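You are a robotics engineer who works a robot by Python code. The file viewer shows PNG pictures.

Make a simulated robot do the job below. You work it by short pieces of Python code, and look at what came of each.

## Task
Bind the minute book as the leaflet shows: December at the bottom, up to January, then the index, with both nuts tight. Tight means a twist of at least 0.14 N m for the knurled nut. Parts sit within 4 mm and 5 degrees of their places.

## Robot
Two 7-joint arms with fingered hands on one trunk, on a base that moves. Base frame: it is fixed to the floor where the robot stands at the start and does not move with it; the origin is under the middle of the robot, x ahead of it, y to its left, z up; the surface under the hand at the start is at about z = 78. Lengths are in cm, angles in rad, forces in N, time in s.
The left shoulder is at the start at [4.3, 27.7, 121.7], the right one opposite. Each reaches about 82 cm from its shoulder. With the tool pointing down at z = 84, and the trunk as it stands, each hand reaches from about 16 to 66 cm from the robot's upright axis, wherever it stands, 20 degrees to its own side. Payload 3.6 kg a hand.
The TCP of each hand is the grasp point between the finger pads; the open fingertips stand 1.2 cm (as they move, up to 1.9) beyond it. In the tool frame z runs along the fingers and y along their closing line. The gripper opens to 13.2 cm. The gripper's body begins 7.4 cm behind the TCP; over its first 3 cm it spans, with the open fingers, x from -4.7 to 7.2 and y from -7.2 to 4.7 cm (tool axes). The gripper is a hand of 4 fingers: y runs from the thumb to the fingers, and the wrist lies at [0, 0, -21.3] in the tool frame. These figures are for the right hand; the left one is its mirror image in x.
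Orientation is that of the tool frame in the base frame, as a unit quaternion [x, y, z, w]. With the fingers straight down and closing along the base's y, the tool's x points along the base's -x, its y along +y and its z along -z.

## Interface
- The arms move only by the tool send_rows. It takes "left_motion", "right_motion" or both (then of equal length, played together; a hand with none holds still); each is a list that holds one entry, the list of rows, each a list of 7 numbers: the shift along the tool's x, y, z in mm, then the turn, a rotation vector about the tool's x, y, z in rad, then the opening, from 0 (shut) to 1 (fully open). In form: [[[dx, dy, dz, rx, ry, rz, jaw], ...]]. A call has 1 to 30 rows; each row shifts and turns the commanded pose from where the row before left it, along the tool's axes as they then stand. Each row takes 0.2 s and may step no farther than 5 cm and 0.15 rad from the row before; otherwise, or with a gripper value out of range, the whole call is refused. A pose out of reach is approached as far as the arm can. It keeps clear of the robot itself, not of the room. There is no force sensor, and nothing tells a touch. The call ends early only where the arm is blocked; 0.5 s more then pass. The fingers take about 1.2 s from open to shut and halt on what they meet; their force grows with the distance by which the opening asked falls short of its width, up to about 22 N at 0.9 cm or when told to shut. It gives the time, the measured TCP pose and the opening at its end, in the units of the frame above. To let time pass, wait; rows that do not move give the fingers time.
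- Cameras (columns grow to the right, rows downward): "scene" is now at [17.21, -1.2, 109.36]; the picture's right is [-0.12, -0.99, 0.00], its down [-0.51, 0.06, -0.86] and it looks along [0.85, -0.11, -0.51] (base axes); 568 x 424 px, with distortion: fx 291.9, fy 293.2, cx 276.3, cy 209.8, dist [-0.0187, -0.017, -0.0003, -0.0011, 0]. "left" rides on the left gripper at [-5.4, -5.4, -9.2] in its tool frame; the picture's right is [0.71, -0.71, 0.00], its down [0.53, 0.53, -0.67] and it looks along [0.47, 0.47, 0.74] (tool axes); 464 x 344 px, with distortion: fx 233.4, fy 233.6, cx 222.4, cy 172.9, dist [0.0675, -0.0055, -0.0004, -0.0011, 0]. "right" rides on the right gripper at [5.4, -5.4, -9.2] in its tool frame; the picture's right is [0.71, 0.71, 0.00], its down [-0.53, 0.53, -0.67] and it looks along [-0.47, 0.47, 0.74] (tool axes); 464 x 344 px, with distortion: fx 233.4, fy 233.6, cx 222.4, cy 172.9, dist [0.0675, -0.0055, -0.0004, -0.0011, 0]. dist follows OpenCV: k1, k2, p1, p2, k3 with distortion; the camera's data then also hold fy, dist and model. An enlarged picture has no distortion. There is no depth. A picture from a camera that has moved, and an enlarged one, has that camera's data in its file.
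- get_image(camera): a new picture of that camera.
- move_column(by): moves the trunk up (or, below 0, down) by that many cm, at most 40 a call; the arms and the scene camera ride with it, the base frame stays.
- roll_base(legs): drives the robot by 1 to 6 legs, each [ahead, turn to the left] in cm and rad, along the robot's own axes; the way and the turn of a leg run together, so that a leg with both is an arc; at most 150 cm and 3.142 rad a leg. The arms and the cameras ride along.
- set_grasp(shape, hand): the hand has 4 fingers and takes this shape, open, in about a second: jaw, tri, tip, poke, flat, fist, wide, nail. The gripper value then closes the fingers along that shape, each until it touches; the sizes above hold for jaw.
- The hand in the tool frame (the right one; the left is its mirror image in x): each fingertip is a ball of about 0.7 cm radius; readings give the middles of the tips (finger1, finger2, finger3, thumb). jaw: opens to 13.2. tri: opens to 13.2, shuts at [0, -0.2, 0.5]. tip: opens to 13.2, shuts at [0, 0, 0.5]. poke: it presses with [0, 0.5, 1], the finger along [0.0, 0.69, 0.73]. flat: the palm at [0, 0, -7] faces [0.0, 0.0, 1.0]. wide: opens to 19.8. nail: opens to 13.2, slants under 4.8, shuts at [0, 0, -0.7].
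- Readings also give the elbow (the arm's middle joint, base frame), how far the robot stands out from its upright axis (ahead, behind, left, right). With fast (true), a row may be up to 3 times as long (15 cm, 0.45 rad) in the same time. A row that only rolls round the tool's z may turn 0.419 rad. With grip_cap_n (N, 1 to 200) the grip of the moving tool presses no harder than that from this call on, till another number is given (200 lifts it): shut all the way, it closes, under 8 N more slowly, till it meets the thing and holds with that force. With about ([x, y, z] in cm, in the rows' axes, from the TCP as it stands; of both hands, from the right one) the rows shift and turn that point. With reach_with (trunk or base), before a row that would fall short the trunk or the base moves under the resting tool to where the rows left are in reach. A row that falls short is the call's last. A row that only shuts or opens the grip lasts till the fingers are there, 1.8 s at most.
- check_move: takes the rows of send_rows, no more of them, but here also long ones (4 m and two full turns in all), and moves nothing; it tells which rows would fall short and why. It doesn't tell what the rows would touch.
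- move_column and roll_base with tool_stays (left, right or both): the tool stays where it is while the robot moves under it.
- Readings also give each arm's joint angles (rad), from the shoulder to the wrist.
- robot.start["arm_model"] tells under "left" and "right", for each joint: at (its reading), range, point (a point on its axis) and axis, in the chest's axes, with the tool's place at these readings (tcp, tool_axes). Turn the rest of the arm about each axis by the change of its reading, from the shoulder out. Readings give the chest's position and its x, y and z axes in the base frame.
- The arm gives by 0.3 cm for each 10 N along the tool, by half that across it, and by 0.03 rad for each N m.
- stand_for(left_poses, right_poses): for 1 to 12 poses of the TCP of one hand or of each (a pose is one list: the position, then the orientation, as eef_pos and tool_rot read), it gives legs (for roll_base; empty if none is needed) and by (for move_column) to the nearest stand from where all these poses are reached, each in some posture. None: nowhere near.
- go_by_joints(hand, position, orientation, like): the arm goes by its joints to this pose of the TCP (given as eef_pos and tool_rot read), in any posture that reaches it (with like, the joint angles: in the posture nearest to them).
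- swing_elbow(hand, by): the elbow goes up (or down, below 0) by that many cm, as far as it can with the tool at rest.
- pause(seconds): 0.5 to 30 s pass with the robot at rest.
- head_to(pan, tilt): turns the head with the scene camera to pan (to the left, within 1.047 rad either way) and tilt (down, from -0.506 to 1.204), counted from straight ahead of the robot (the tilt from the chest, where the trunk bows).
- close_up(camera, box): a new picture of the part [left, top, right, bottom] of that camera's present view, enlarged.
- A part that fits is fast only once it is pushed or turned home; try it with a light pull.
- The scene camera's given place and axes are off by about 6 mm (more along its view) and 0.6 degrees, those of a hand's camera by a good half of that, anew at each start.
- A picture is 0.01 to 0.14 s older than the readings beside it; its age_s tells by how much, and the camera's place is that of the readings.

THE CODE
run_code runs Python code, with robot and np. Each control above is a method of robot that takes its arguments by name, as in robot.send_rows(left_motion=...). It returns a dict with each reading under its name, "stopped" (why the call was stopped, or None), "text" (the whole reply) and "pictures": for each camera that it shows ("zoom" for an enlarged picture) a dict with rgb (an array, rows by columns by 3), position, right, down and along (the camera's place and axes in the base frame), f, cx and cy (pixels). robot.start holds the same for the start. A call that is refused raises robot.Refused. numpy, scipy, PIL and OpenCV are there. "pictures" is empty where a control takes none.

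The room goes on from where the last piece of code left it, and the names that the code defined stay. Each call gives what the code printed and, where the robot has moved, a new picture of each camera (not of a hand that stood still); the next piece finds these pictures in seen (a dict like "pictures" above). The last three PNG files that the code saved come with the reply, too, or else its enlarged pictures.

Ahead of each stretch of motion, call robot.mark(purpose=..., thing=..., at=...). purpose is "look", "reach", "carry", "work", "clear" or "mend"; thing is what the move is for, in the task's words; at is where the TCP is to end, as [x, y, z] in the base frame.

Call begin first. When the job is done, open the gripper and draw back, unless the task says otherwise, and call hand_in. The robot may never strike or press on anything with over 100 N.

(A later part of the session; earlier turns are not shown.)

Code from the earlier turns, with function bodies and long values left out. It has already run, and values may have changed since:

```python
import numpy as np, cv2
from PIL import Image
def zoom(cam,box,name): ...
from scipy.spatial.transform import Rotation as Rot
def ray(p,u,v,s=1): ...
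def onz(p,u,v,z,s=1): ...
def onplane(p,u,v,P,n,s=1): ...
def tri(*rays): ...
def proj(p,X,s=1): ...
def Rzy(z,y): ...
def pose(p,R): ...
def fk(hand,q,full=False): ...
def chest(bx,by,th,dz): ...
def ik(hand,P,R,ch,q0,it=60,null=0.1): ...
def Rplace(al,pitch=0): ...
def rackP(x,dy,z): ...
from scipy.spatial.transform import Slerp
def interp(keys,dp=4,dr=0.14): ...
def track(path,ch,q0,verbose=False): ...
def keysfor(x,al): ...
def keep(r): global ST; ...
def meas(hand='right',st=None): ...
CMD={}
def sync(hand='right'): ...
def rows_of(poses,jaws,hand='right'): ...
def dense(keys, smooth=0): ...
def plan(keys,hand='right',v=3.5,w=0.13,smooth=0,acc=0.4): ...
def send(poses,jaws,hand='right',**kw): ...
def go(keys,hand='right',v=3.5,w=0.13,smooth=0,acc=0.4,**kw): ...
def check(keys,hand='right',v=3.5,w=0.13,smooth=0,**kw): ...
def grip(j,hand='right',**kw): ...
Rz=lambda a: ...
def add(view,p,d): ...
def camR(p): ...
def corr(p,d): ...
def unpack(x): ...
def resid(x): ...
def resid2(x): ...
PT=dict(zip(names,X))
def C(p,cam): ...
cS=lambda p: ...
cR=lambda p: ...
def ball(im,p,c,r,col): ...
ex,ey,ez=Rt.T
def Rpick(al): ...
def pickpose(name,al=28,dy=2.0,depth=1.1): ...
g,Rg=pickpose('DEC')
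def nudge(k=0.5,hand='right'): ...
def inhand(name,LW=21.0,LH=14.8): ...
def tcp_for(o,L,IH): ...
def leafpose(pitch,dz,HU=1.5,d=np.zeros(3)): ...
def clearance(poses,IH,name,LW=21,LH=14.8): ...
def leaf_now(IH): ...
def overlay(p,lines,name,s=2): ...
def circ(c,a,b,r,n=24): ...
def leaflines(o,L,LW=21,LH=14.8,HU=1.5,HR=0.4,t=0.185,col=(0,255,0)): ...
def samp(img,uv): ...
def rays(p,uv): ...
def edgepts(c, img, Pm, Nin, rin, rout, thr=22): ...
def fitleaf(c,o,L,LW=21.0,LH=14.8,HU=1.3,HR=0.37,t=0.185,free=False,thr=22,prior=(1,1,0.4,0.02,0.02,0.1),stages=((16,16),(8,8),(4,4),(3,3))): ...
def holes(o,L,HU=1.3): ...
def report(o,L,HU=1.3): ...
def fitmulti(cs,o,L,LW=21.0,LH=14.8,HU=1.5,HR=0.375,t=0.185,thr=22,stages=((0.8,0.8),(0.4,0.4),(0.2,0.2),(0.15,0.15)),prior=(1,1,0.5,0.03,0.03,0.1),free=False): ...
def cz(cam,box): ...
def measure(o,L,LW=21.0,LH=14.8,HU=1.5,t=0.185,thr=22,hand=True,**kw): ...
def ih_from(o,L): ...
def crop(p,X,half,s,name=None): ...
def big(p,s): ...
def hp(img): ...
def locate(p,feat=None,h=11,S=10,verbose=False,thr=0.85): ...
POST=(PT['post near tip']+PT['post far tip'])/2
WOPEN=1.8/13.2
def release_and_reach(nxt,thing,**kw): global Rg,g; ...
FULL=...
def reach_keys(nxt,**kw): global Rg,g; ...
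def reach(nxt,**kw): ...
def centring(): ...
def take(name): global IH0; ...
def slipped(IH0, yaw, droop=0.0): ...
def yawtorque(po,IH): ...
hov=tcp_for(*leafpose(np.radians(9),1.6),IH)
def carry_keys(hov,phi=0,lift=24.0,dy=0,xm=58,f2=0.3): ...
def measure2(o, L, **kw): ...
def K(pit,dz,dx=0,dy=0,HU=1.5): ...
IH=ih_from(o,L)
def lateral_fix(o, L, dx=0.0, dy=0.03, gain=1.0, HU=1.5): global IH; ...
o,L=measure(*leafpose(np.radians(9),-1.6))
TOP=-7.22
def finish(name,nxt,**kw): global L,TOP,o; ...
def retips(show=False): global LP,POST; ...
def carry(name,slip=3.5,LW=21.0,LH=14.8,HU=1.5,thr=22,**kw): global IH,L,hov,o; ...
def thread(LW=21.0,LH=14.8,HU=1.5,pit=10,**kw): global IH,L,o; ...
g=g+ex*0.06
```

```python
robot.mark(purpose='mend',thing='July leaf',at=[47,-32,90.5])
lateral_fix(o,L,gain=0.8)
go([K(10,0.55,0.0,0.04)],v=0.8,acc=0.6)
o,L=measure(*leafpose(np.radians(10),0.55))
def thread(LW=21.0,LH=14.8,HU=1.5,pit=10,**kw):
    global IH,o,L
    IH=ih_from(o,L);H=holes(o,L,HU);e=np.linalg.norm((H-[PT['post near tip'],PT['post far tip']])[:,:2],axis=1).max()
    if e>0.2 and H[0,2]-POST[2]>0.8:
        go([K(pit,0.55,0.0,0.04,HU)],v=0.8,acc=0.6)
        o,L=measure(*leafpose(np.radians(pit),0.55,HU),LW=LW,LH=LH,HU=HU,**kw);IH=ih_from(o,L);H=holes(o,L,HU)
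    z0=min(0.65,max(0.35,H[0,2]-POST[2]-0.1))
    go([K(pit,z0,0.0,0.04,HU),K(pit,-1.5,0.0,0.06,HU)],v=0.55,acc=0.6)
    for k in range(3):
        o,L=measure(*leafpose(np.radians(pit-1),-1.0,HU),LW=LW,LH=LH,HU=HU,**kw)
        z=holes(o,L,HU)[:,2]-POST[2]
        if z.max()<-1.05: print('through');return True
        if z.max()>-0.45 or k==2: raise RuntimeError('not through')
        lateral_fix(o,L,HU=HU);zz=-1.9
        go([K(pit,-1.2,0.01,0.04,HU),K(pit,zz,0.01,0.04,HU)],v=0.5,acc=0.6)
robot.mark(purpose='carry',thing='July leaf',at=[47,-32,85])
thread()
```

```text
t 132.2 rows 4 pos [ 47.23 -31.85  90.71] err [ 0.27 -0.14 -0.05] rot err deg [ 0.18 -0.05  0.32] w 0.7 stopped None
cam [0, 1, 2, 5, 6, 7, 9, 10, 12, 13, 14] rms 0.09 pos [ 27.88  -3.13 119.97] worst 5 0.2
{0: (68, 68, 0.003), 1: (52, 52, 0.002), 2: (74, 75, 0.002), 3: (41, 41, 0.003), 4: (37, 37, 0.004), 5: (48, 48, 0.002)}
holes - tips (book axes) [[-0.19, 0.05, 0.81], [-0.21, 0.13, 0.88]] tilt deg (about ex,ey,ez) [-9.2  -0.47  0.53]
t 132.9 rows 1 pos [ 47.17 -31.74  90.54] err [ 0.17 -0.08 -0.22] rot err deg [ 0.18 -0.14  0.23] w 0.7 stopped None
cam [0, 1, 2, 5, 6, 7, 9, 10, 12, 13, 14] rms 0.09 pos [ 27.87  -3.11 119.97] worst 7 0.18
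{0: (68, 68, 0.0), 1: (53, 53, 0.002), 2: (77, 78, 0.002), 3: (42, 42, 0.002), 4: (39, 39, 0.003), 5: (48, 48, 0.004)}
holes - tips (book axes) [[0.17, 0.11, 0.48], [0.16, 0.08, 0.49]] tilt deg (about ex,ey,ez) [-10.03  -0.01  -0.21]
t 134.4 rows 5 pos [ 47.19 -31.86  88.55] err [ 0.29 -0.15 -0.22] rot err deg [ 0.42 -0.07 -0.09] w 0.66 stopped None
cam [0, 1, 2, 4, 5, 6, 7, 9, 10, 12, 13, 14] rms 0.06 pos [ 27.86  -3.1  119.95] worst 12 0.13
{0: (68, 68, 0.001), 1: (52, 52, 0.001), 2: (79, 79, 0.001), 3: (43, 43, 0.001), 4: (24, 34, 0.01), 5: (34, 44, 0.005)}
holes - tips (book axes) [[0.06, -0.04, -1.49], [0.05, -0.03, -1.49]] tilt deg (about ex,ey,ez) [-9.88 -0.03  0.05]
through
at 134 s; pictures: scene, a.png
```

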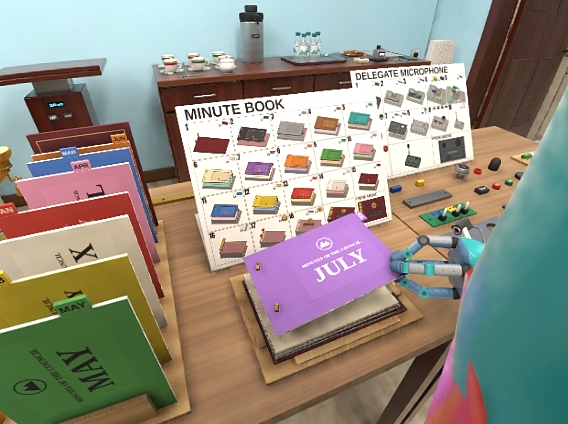

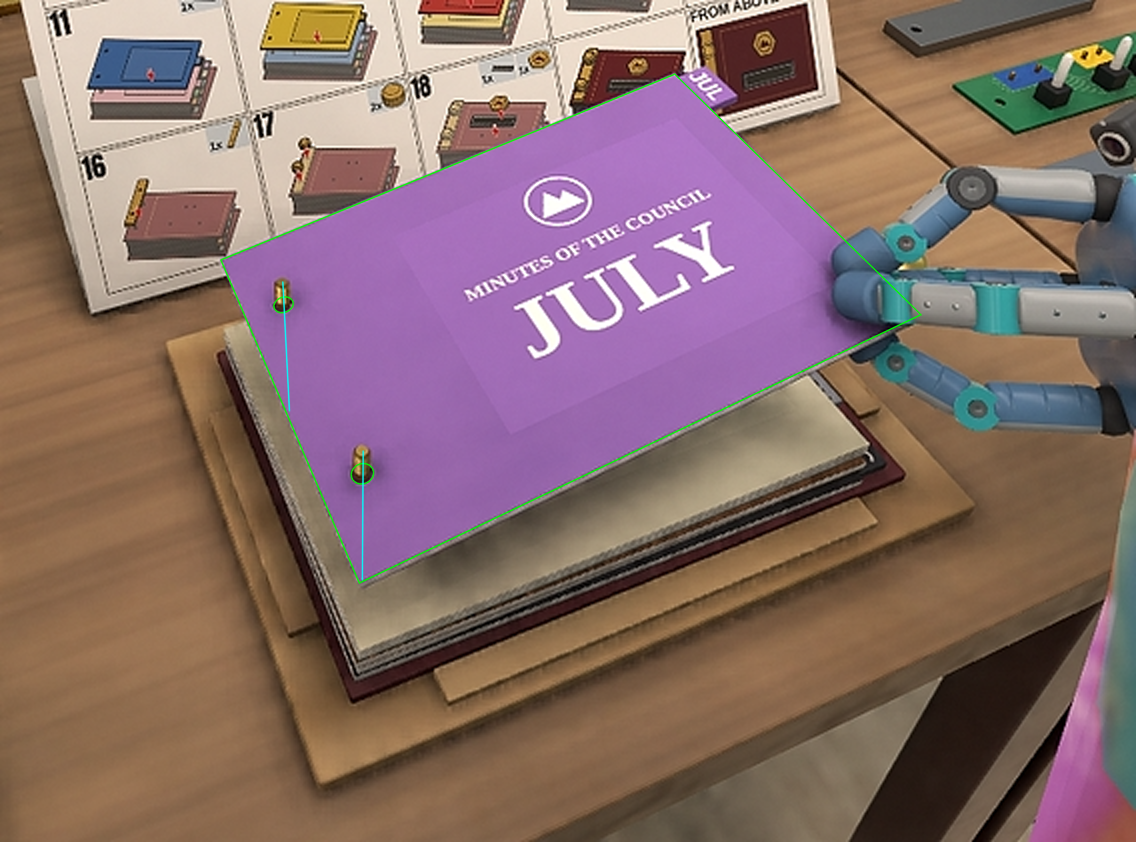

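```python
def reach_keys(nxt,off=0.0,**kw):
    global g,Rg
    g,Rg=pickpose(nxt,**kw);g=g+ex*off;p,R=CMD['right'];pre=g-Rg[:,2]*4.2
    sl=Slerp([0,1],Rot.from_matrix([R,Rg]));xm=max(53,0.4*48+0.6*g[0]);zv=108+max(0,g[0]-70)*0.25
    return [(np.array([max(49,p[0]+3),-32,max(96.,p[2]+9)]),sl(0.15).as_matrix(),WOPEN),(np.array([xm,-12.5,zv]),sl(0.72).as_matrix()),(pre-Rg[:,2]*4.5,Rg),(pre,Rg)]
def reach(nxt,**kw):
    ks=reach_keys(nxt,**kw);po,ja=plan(ks,v=4,w=0.14,smooth=4)
    cl=clearance(po+[(g,Rg)],(np.zeros(3),np.eye(3)*0),nxt);print('hand-leaflet',cl['hand-leaflet'])
    r=robot.check_move(right_motion=[rows_of(po+[(g,Rg)],ja+[WOPEN])])
    if not r['text'].startswith('every row') or cl['hand-leaflet'][0]<0.8: print(r['text']);raise RuntimeError('path')
    robot.mark(purpose='reach',thing=FULL[nxt],at=[float(a) for a in g])
    send(po,ja)
finish('JUL','JUN',al=27,dy=1.8,depth=0.85,off=-0.1)
zz=zoom('scene',[80,80,220,185],'b')
```

```text
t 135.7 rows 4 pos [ 47.08 -31.8   85.07] err [ 0.23 -0.04 -0.13] rot err deg [ 0.02  0.16 -0.12] w 0.66 stopped None
t 136.9 rows 1 pos [ 47.09 -31.79  85.08] err [ 0.24 -0.03 -0.12] rot err deg [ 0.14  0.17 -0.05] w 1.81 stopped None
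t 138.1 rows 4 pos [ 44.39 -35.49  84.69] err [ 0.21 -0.11 -0.51] rot err deg [ 0.16  0.18 -0.25] w 1.74 stopped None
cam [0, 1, 4, 5, 6, 7, 9, 10, 12, 13, 14, 15] rms 0.08 pos [ 27.87  -3.09 119.96] worst 15 0.21
{0: (69, 69, 0.005), 1: (59, 59, 0.002), 2: (85, 87, -0.0), 3: (42, 42, -0.0), 4: (34, 41, 0.007), 5: (34, 38, 0.004)}
holes - tips (book axes) [[0.17, -0.08, -5.34], [0.16, 0.03, -5.33]] tilt deg (about ex,ey,ez) [-0.15 -0.07  0.83]
rise 0.35 tilt 0.16
near tip moved [-0.    0.02] score 0.94
far tip moved [-0.01  0.01] score 0.94
spacing 8.006 dir -0.0536
hand-leaflet (1.4, 19)
t 142.4 rows 19 pos [ 82.01  -0.45 103.01] err [ 0.04 -0.05 -0.02] rot err deg [ 0.02 -0.17  0.03] w 1.72 stopped None
at 142 s; pictures: scene, right, a.png, c.png, b.png
```

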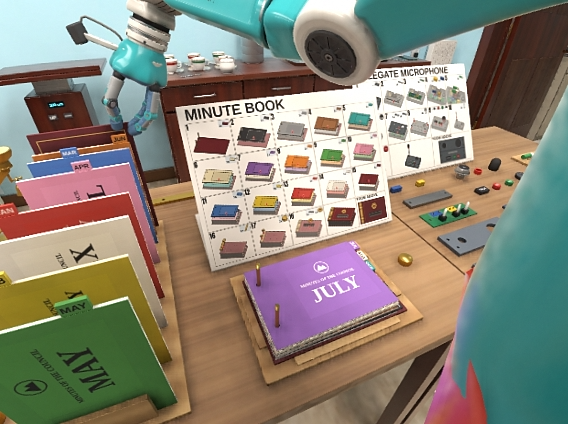

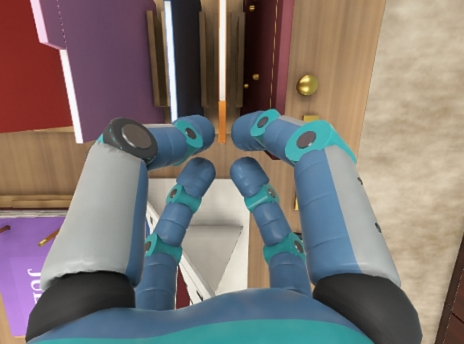

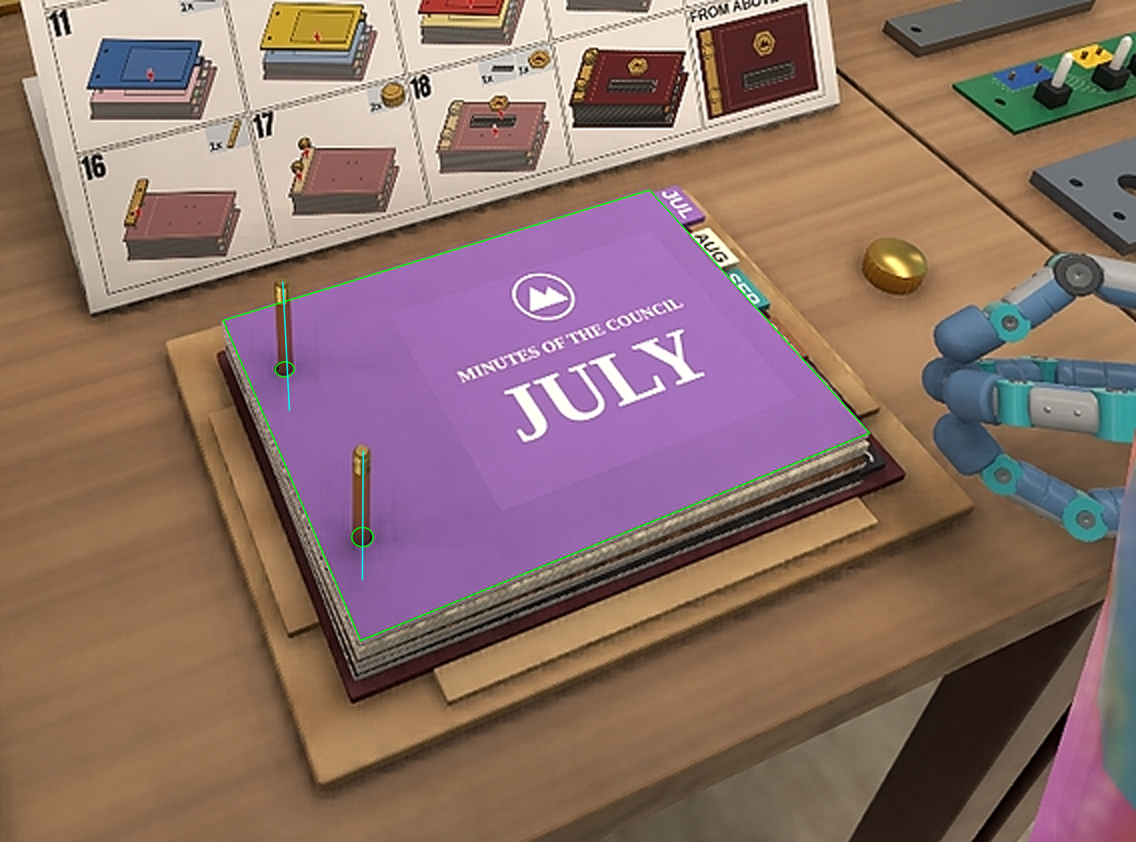

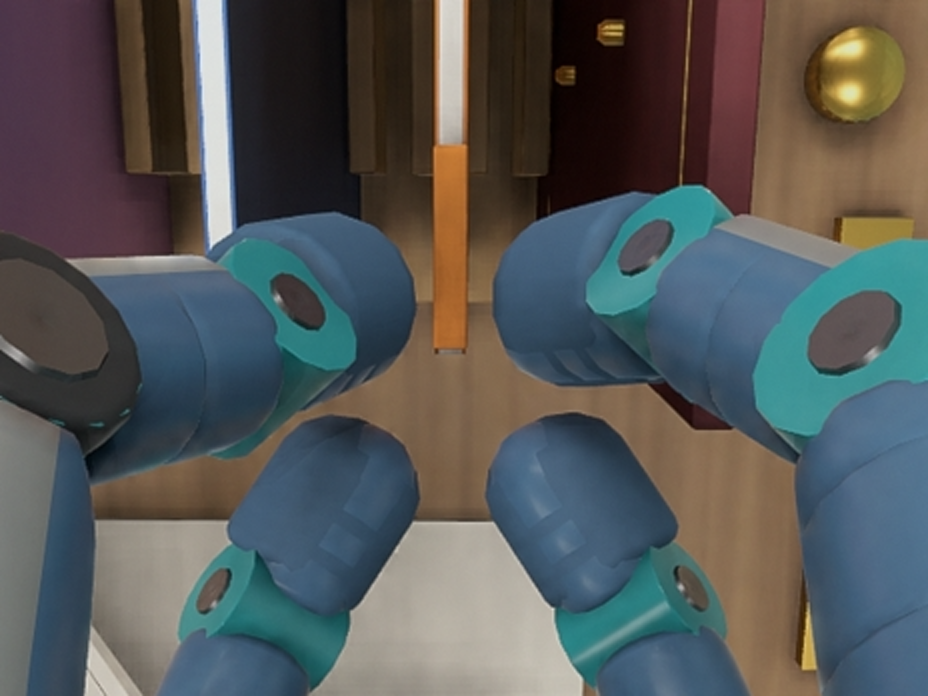

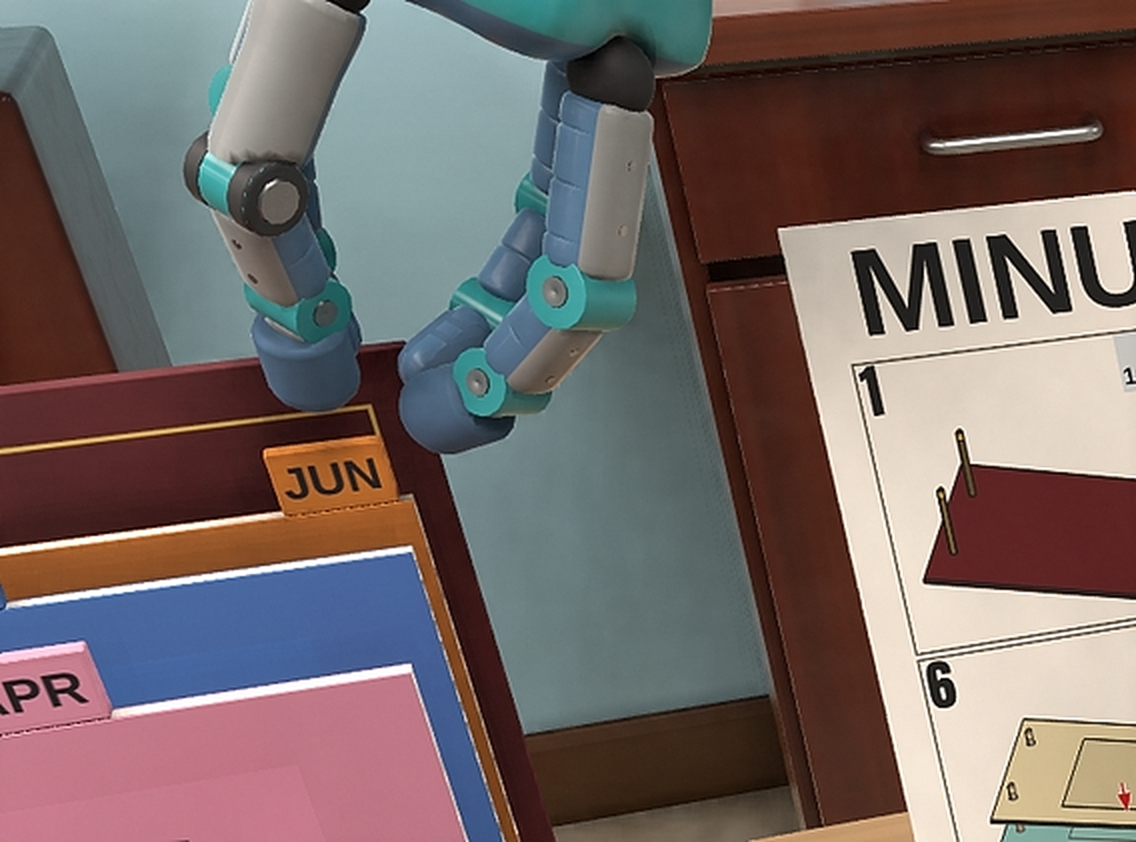

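```python
RJ=seen['right'];far1=cz('right',[230,0,350,220])
cr=C(far1,'R');Image.fromarray(big(far1,2)).save('b.png')
g=g-ex*0.1
take('JUN')
v1=centring()
zz=zoom('scene',[80,80,220,185],'a')
```

```text
t 143.5 rows 4 pos [82.1   1.45 99.29] err [ 0.13 -0.06  0.  ] rot err deg [ 0.02 -0.17  0.03] w 1.72 stopped None
t 145.5 rows 1 pos [82.09  1.5  99.33] err [ 0.12 -0.01  0.04] rot err deg [ 0.01 -0.19  0.13] w 0.72 stopped None
[[0.77, 0.04, 0.39], [0.03, 0.79, 0.4], [-0.94, -0.04, 0.46], [0.04, -0.8, 0.43]]
at 146 s; pictures: scene, right, b.png, c.png, a.png
```

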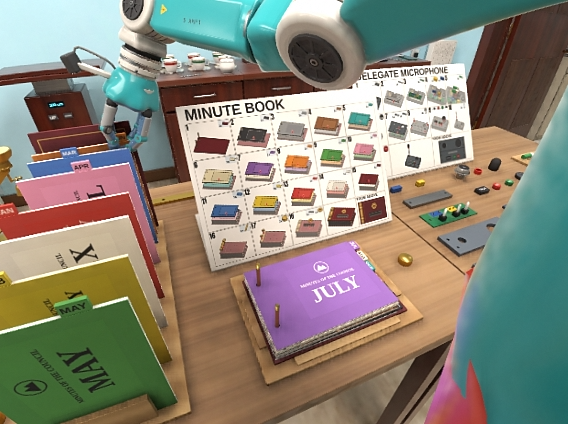

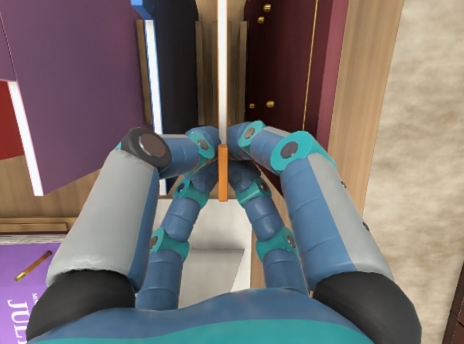

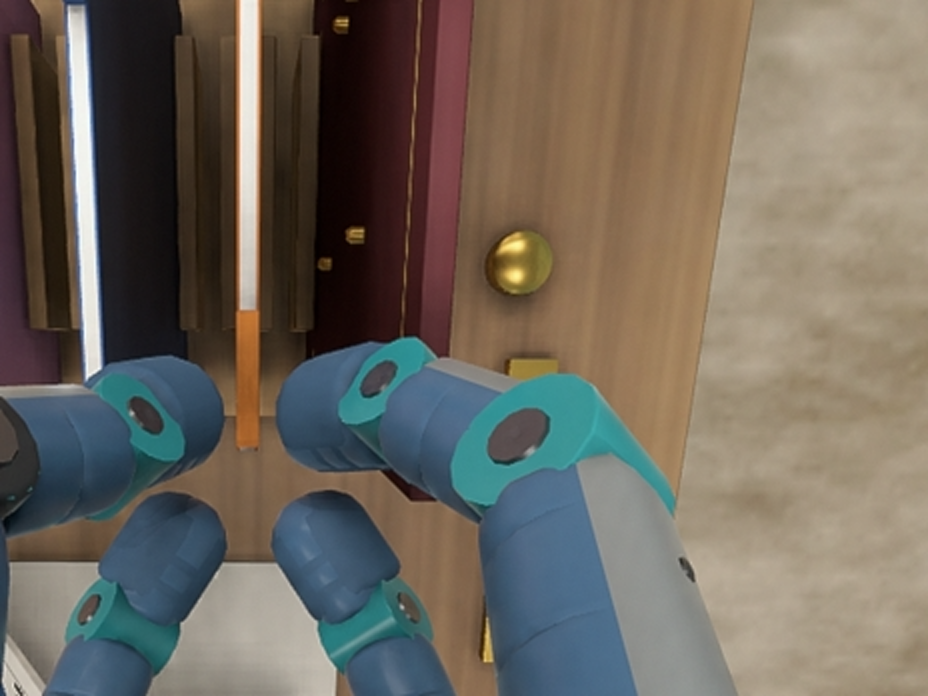

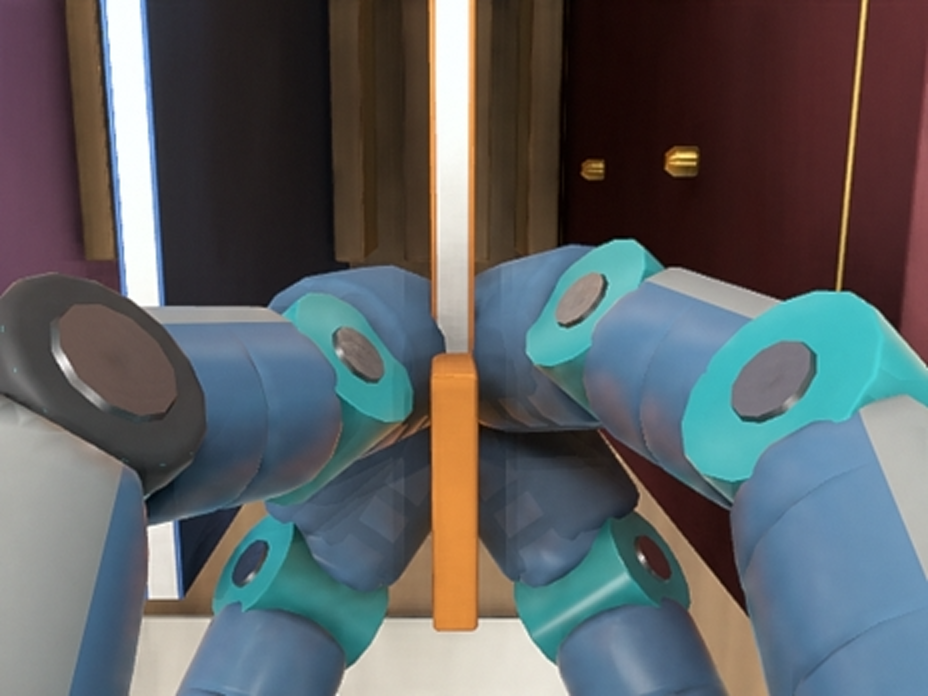

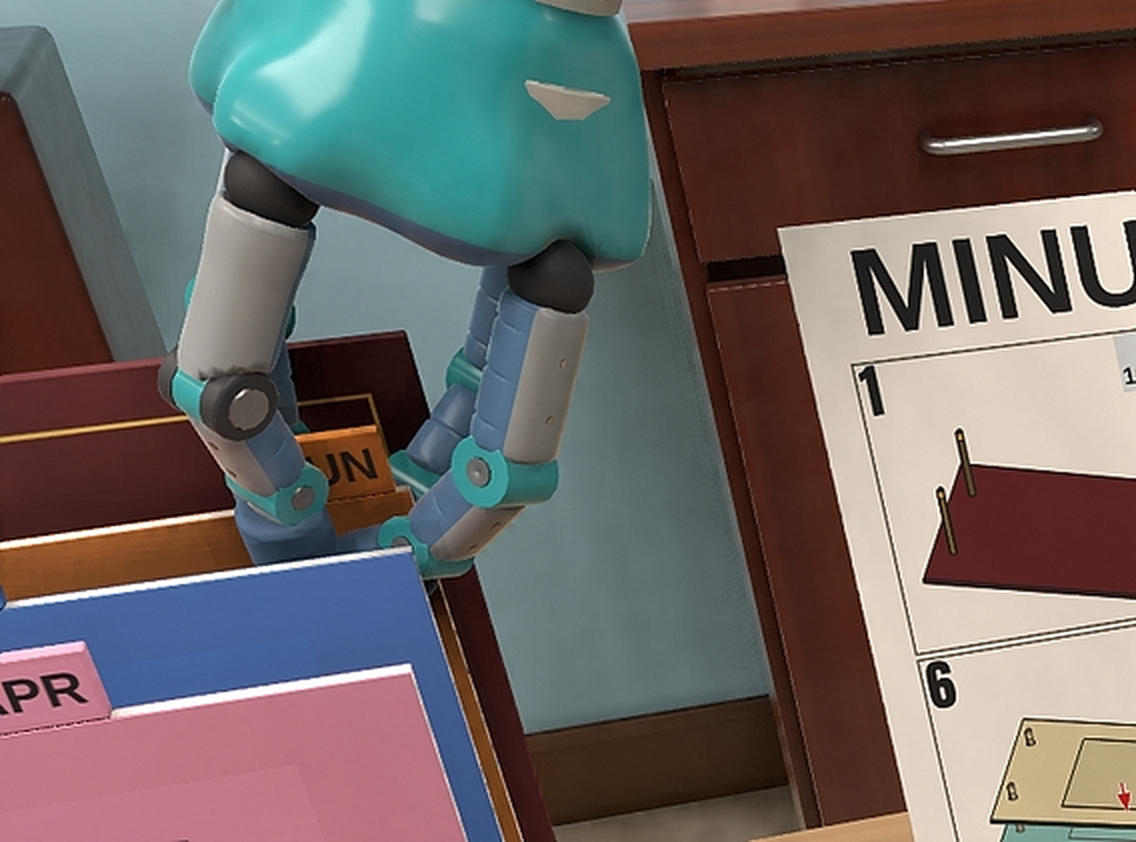

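```python
carry('JUN',slip=3.8,lift=25.5,phi=10,dy=1.5)
thread()
```

```text
25 {'leaves': (2.6, 6), 'rack': (9.0, 0), 'leaflet': (8.3, 3), 'hand-leaflet': (2.1, 0), 'posts': (1.6, 24), 'ymax': (-15.1, 6), 'xmin': (45.5, 23)}
t 151.1 rows 25 pos [ 47.09 -32.03  91.5 ] err [-0.02 -0.02 -0.04] rot err deg [0.03 0.29 0.11] w 0.71 stopped None
cam [0, 1, 2, 4, 5, 6, 7, 9, 12, 13, 14] rms 0.09 pos [ 27.88  -3.12 120.09] worst 4 0.27
{0: (68, 68, 0.004), 1: (51, 51, 0.002), 2: (76, 76, 0.001), 3: (44, 44, -0.002), 4: (38, 38, -0.002), 5: (48, 48, 0.004)}
holes - tips (book axes) [[-0.03, 0.0, 1.38], [-0.03, 0.05, 1.43]] tilt deg (about ex,ey,ez) [-10.1   -0.31   0.3 ]
t 153.0 rows 7 pos [ 47.18 -32.    88.46] err [ 0.12 -0.05 -0.17] rot err deg [ 0.16 -0.14  0.05] w 0.68 stopped None
cam [0, 1, 2, 4, 5, 6, 7, 9, 12, 13, 14] rms 0.09 pos [ 27.88  -3.09 120.07] worst 4 0.17
{0: (69, 69, -0.001), 1: (52, 52, -0.0), 2: (78, 78, 0.0), 3: (44, 44, 0.0), 4: (29, 36, 0.007), 5: (36, 45, 0.002)}
holes - tips (book axes) [[0.09, -0.03, -1.48], [0.08, -0.04, -1.44]] tilt deg (about ex,ey,ez) [-9.98 -0.26 -0.14]
through
at 153 s; pictures: scene, right, a.png
```

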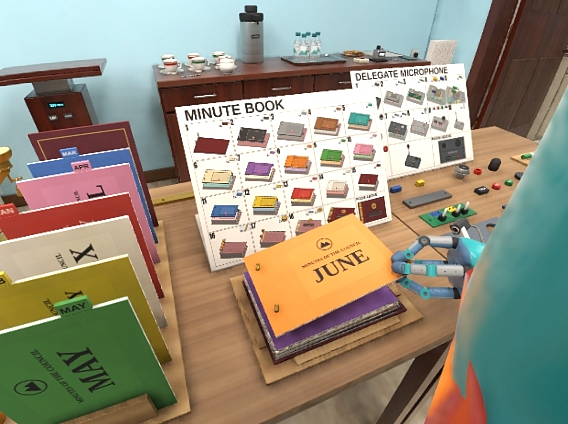

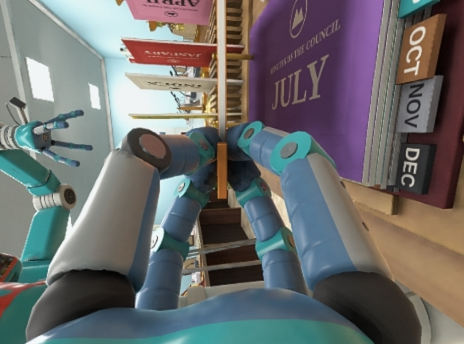

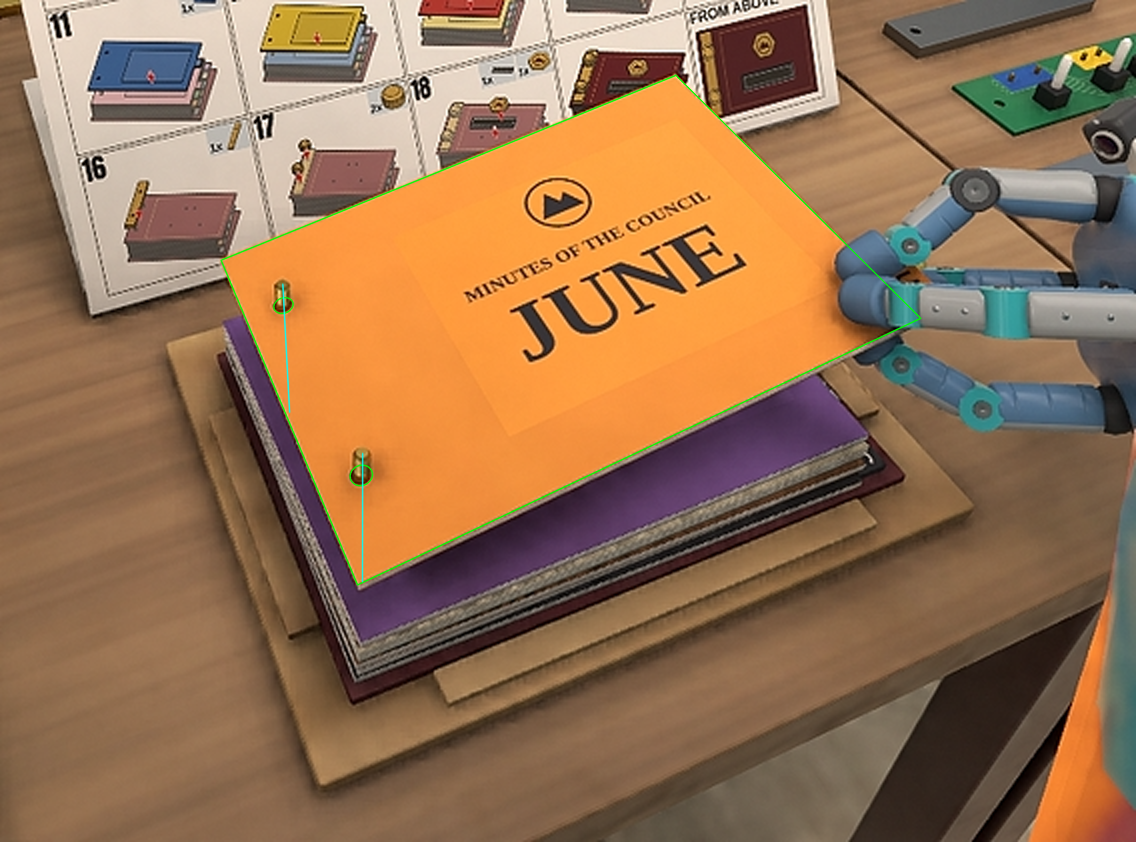

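```python
finish('JUN','MAY',al=29,dy=1.9)
```

```text
t 154.5 rows 4 pos [ 46.96 -31.96  85.38] err [-0.07  0.05 -0.04] rot err deg [-0.17  0.05 -0.1 ] w 0.68 stopped None
t 155.7 rows 1 pos [ 46.97 -31.96  85.41] err [-0.06  0.05 -0.01] rot err deg [-0.03  0.   -0.15] w 1.72 stopped None
t 157.3 rows 4 pos [ 44.4  -35.63  85.3 ] err [-0.08  0.09 -0.12] rot err deg [-0.03  0.   -0.15] w 1.79 stopped None
cam [0, 1, 2, 4, 5, 6, 7, 9, 10, 12, 13, 14, 15] rms 0.1 pos [ 27.88  -3.08 120.08] worst 15 0.23
{0: (68, 68, 0.004), 1: (59, 59, -0.0), 2: (83, 84, -0.0), 3: (47, 47, -0.001), 4: (32, 35, 0.003), 5: (34, 42, -0.003)}
holes - tips (book axes) [[-0.02, 0.01, -4.8], [-0.03, -0.08, -4.81]] tilt deg (about ex,ey,ez) [ 0.09  0.1  -0.62]
rise 0.51 tilt 0.14
near tip moved [0.01 0.  ] score 0.86
far tip moved [0.01 0.  ] score 0.94
spacing 8.008 dir -0.0536
hand-leaflet (20.2, 0)
t 161.9 rows 18 pos [ 47.25   1.29 102.66] err [ 0.13 -0.02 -0.04] rot err deg [ 0.09  0.14 -0.1 ] w 1.79 stopped None
at 162 s; pictures: scene, right, a.png, c.png
```

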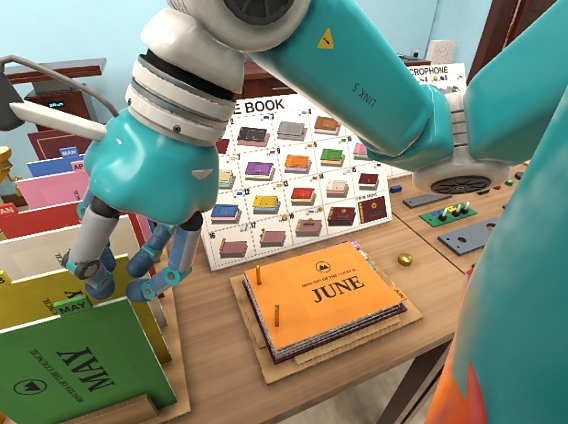

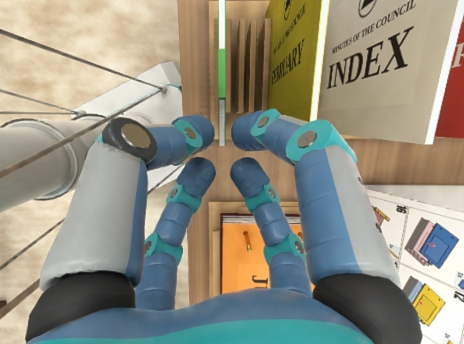

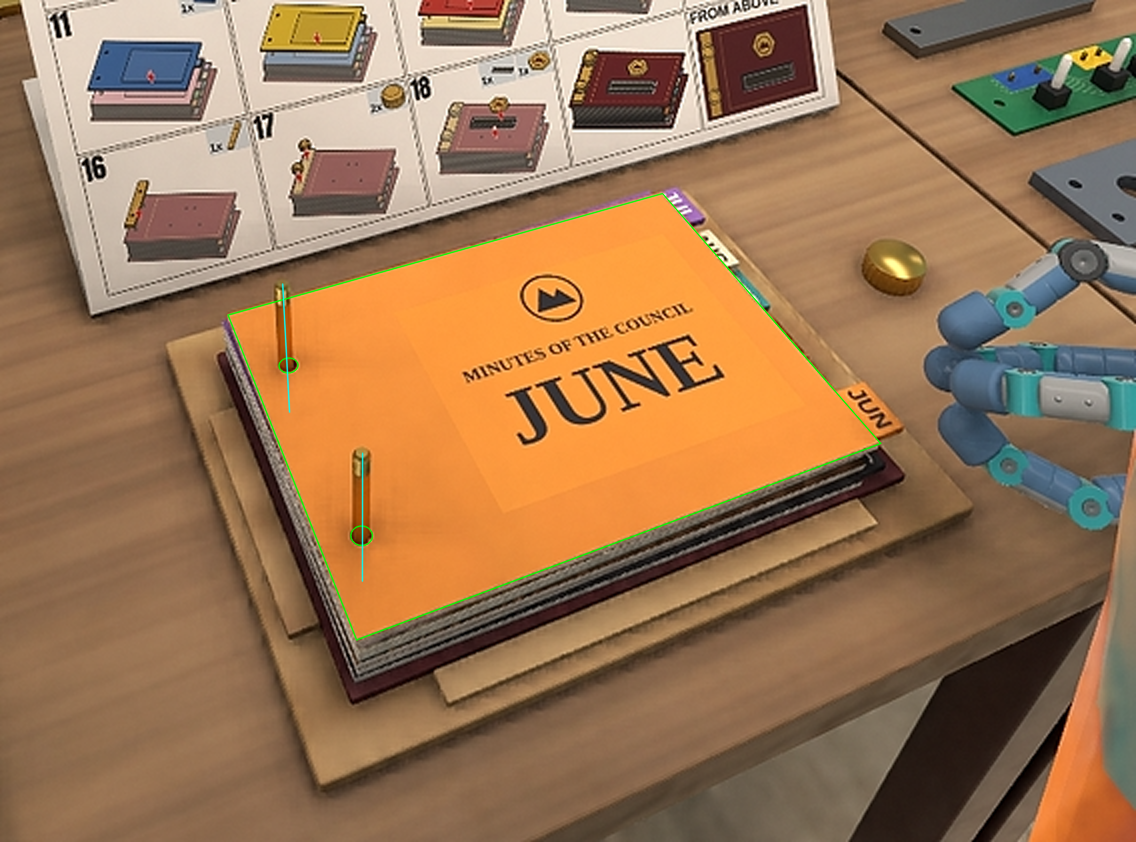

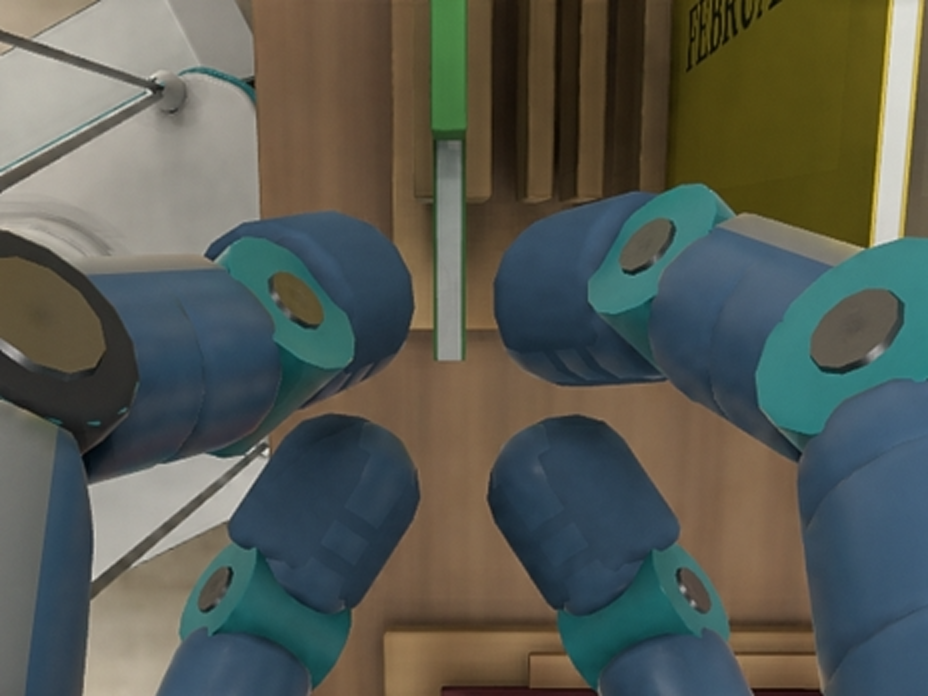

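```python
take('MAY')
carry('MAY',slip=3.4,lift=25.5,phi=0,dy=0,xm=58)
thread()
```

```text
t 163.0 rows 4 pos [46.98  3.14 99.07] err [-0.24 -0.21  0.04] rot err deg [ 0.18  0.27 -0.02] w 1.79 stopped None
t 164.5 rows 1 pos [47.02  3.11 99.05] err [-0.2  -0.24  0.02] rot err deg [ 0.13  0.03 -0.13] w 0.72 stopped None
[[0.95, 0.05, 0.48], [-0.04, 0.85, 0.4], [-0.84, -0.05, 0.47], [0.01, -0.76, 0.46]]
25 {'leaves': (2.2, 15), 'rack': (9.0, 0), 'leaflet': (10.0, 24), 'hand-leaflet': (21.3, 24), 'posts': (1.6, 24), 'ymax': (-16.5, 0), 'xmin': (45.5, 23)}
t 170.0 rows 25 pos [ 46.92 -31.7   91.48] err [-0.18  0.05  0.03] rot err deg [ 0.05 -0.07  0.21] w 0.71 stopped None
cam [0, 1, 2, 5, 6, 7, 9, 10, 12, 13, 14] rms 0.08 pos [ 27.87  -3.13 119.99] worst 7 0.15
{0: (68, 68, 0.001), 1: (51, 51, 0.001), 2: (75, 75, 0.001), 3: (41, 41, -0.002), 4: (38, 38, -0.001), 5: (48, 48, -0.003)}
holes - tips (book axes) [[-0.1, -0.05, 1.56], [-0.11, 0.06, 1.66]] tilt deg (about ex,ey,ez) [-10.05  -0.76   0.72]
t 171.8 rows 7 pos [ 47.09 -31.56  88.42] err [0.09 0.06 0.02] rot err deg [ 0.57 -0.14  0.35] w 0.66 stopped None
cam [0, 1, 2, 4, 5, 6, 7, 9, 10, 12, 13, 14] rms 0.09 pos [ 27.84  -3.1  119.98] worst 5 0.19
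{0: (67, 67, -0.001), 1: (53, 53, 0.002), 2: (75, 75, 0.003), 3: (40, 40, -0.0), 4: (38, 38, -0.001), 5: (48, 48, -0.001)}
holes - tips (book axes) [[0.26, 0.44, 0.08], [0.24, 0.42, 0.4]] tilt deg (about ex,ey,ez) [-4.94 -2.25 -0.23]
Traceback (most recent call last):
  File "code60", line 3, in <module>
    thread()
    ~~~~~~^^
  File "code55", line 17, in thread
    if z.max()>-0.45 or k==2: raise RuntimeError('not through')
                              ^^^^^^^^^^^^^^^^^^^^^^^^^^^^^^^^^
RuntimeError: not through
at 172 s; pictures: scene, right, a.png
```

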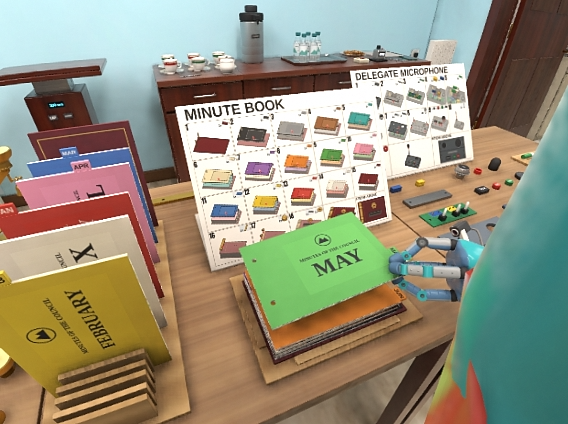

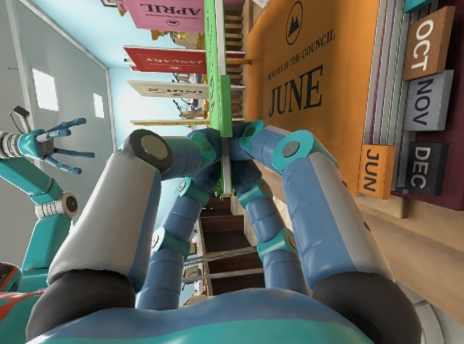

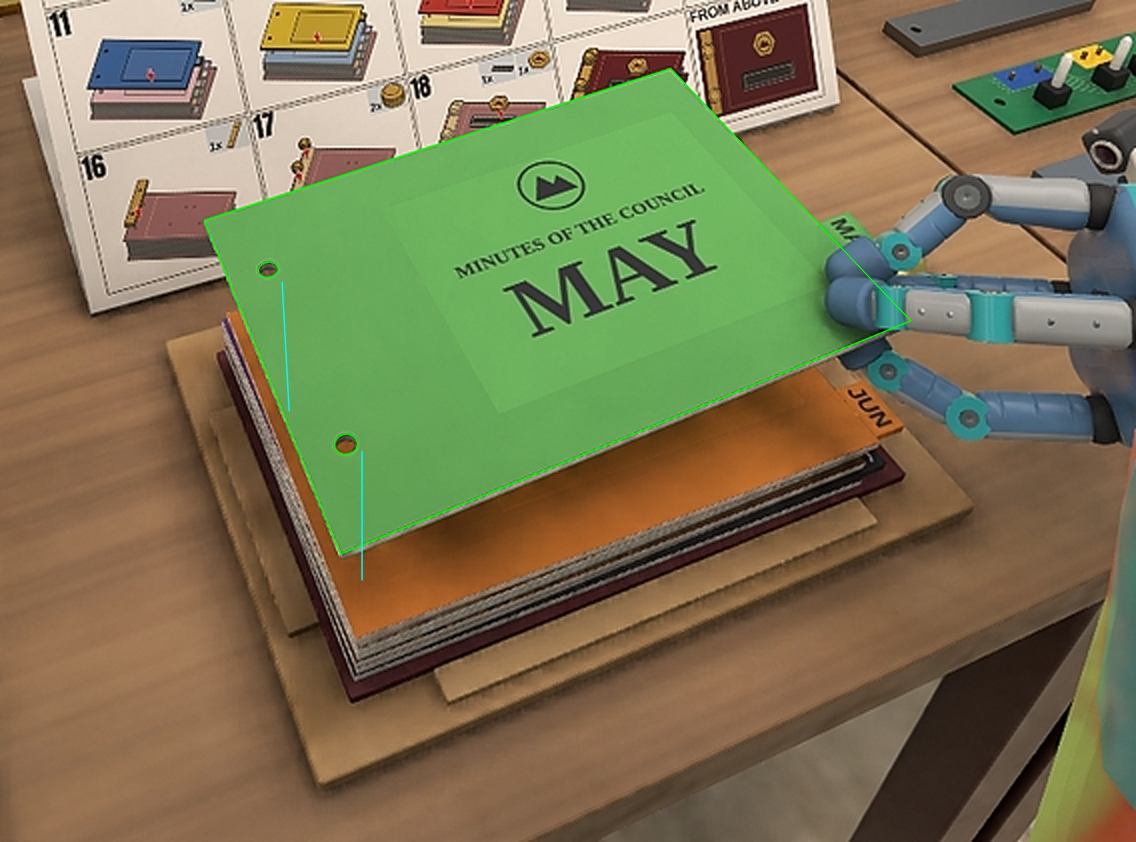

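```python
def lateral_fix(o,L,gain=1.0,HU=1.5,unflex=False):
    global IH
    oe,Le=CMD['right'][0]+CMD['right'][1]@IH[0],CMD['right'][1]@IH[1]
    if unflex:   # take out the part of the offset that is only the leaf's tipping in the grip
        c=CMD['right'][0]+CMD['right'][1][:,2]*0.45;ax=np.cross(L[:,2],Le[:,2]);Q=Rot.from_rotvec(ax).as_matrix();o,L=c+Q@(o-c),Q@L
    He=holes(oe,Le,HU);Hm=holes(o,L,HU)
    a=lambda H:np.arctan2(*(H[1]-H[0])[[1,0]])
    Q=Rz(gain*(a(Hm)-a(He)));c=He.mean(0);d=gain*(Hm.mean(0)-c)*[1,1,0]
    IH=ih_from(c+d+Q@(oe-c),Q@Le)
robot.mark(purpose='mend',thing='May leaf',at=[47,-32,89.5])
lateral_fix(o,L,unflex=True)
go([K(10,-0.3,0.0,0.03)],v=0.6,acc=0.6)
o,L=measure(*leafpose(np.radians(9.5),-0.1))
```

```text
t 173.5 rows 3 pos [ 46.94 -31.85  89.6 ] err [ 0.1  -0.03 -0.  ] rot err deg [-0.1  -0.07 -0.  ] w 0.65 stopped None
cam [0, 1, 2, 4, 5, 6, 7, 9, 10, 12, 13, 14] rms 0.09 pos [ 27.86  -3.13 119.99] worst 1 0.2
{0: (69, 69, 0.0), 1: (52, 52, 0.002), 2: (79, 79, 0.002), 3: (42, 42, 0.001), 4: (40, 40, -0.005), 5: (48, 48, -0.005)}
holes - tips (book axes) [[0.07, -0.03, -0.23], [0.06, -0.03, -0.2]] tilt deg (about ex,ey,ez) [-9.34 -0.2  -0.01]
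at 174 s; pictures: scene, right, a.png
```

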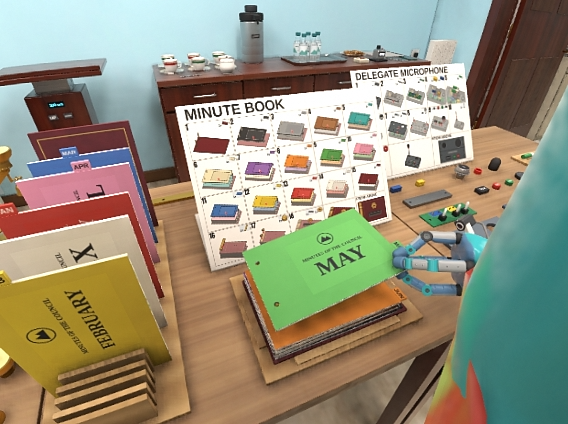

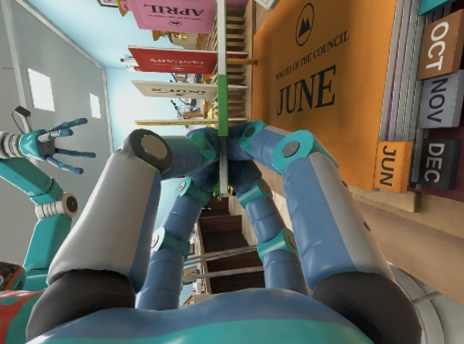

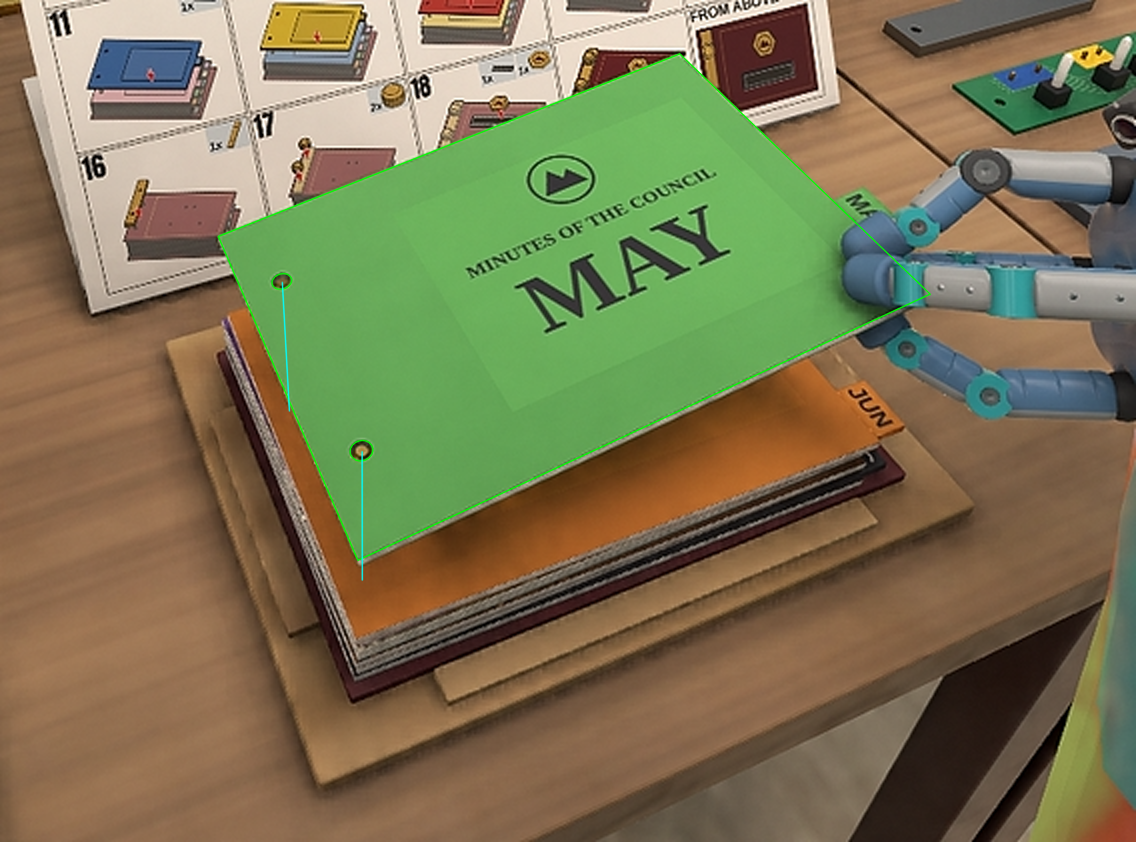

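```python
def thread(LW=21.0,LH=14.8,HU=1.5,pit=10,inside=False,**kw):
    global IH,o,L
    M=lambda dz:measure(*leafpose(np.radians(pit-0.7),dz,HU),LW=LW,LH=LH,HU=HU,**kw)
    Z=lambda:holes(o,L,HU)[:,2]-POST[2]
    if not inside:
        IH=ih_from(o,L)
        go([K(pit,min(0.6,Z()[0]-0.2),0.0,0.02,HU),K(pit,-0.45,0.0,0.02,HU)],v=0.55,acc=0.6)
        for k in range(3):
            o,L=M(-0.2)
            off=np.linalg.norm((holes(o,L,HU)-[PT['post near tip'],PT['post far tip']])[:,:2],axis=1).max()
            if Z().max()<-0.1 and off<0.2:break
            if k==2:raise RuntimeError('not in')
            lateral_fix(o,L,HU=HU,unflex=True);go([K(pit,-0.45,0.0,0.02,HU)],v=0.5,acc=0.6)
    lateral_fix(o,L,HU=HU,gain=0.7)
    go([K(pit,-1.6,0.02,0.05,HU)],v=0.55,acc=0.6)
    for k in range(3):
        o,L=M(-1.1)
        if Z().max()<-1.05: print('through');return True
        if Z().max()>-0.4 or k==2: raise RuntimeError('not through')
        lateral_fix(o,L,HU=HU)
        go([K(pit,-1.2,0.02,0.04,HU),K(pit,-1.9,0.02,0.04,HU)],v=0.5,acc=0.6)
robot.mark(purpose='carry',thing='May leaf',at=[47,-32,85.8])
thread(inside=True)
finish('MAY','APR',al=29,dy=1.9)
```

```text
t 174.8 rows 4 pos [ 46.82 -31.73  88.43] err [0.   0.02 0.13] rot err deg [ 0.15 -0.23 -0.38] w 0.65 stopped None
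cam [0, 1, 2, 4, 5, 6, 7, 9, 10, 12, 13, 14] rms 0.11 pos [ 27.86  -3.14 119.99] worst 4 0.37
{0: (68, 68, -0.001), 1: (51, 51, 0.001), 2: (79, 79, -0.001), 3: (40, 40, 0.002), 4: (27, 36, 0.003), 5: (36, 47, 0.008)}
holes - tips (book axes) [[0.05, 0.04, -1.14], [0.04, -0.03, -1.03]] tilt deg (about ex,ey,ez) [-8.42 -0.71 -0.56]
t 176.1 rows 4 pos [ 47.06 -31.86  88.13] err [ 0.11 -0.08  0.13] rot err deg [0.22 0.14 0.13] w 0.66 stopped None
cam [0, 1, 2, 4, 5, 6, 7, 9, 10, 12, 13, 14] rms 0.11 pos [ 27.84  -3.16 119.97] worst 4 0.38
{0: (67, 67, -0.002), 1: (52, 52, 0.002), 2: (79, 79, -0.0), 3: (40, 40, 0.002), 4: (24, 34, 0.007), 5: (37, 45, 0.01)}
holes - tips (book axes) [[0.11, 0.02, -1.25], [0.1, 0.05, -1.1]] tilt deg (about ex,ey,ez) [-7.81 -1.02  0.13]
through
t 177.2 rows 3 pos [ 46.9  -31.81  85.66] err [0.07 0.04 0.02] rot err deg [0.06 0.01 0.01] w 0.66 stopped None
t 178.3 rows 1 pos [ 46.88 -31.82  85.55] err [ 0.05  0.03 -0.09] rot err deg [0.11 0.07 0.09] w 1.74 stopped None
t 179.6 rows 4 pos [ 44.11 -35.45  85.69] err [-0.09  0.05  0.05] rot err deg [0.06 0.01 0.01] w 1.75 stopped None
cam [0, 1, 2, 4, 5, 6, 7, 9, 10, 12, 13, 14, 15] rms 0.09 pos [ 27.88  -3.08 120.04] worst 15 0.23
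{0: (69, 69, -0.003), 1: (59, 59, 0.001), 2: (84, 86, 0.0), 3: (41, 41, 0.0), 4: (33, 38, 0.004), 5: (34, 38, -0.005)}
holes - tips (book axes) [[0.11, -0.08, -4.48], [0.11, 0.04, -4.48]] tilt deg (about ex,ey,ez) [-0.07 -0.    0.85]
rise 0.39 tilt 0.07
near tip moved [-0.    0.01] score 0.94
far tip moved [-0. -0.] score 0.92
spacing 8.009 dir -0.0549
hand-leaflet (5.4, 18)
t 184.2 rows 18 pos [ 73.55   0.09 103.12] err [0.2  0.1  0.42] rot err deg [ 0.03 -0.07  0.11] w 1.73 stopped None
at 184 s; pictures: scene, right, a.png, c.png
```

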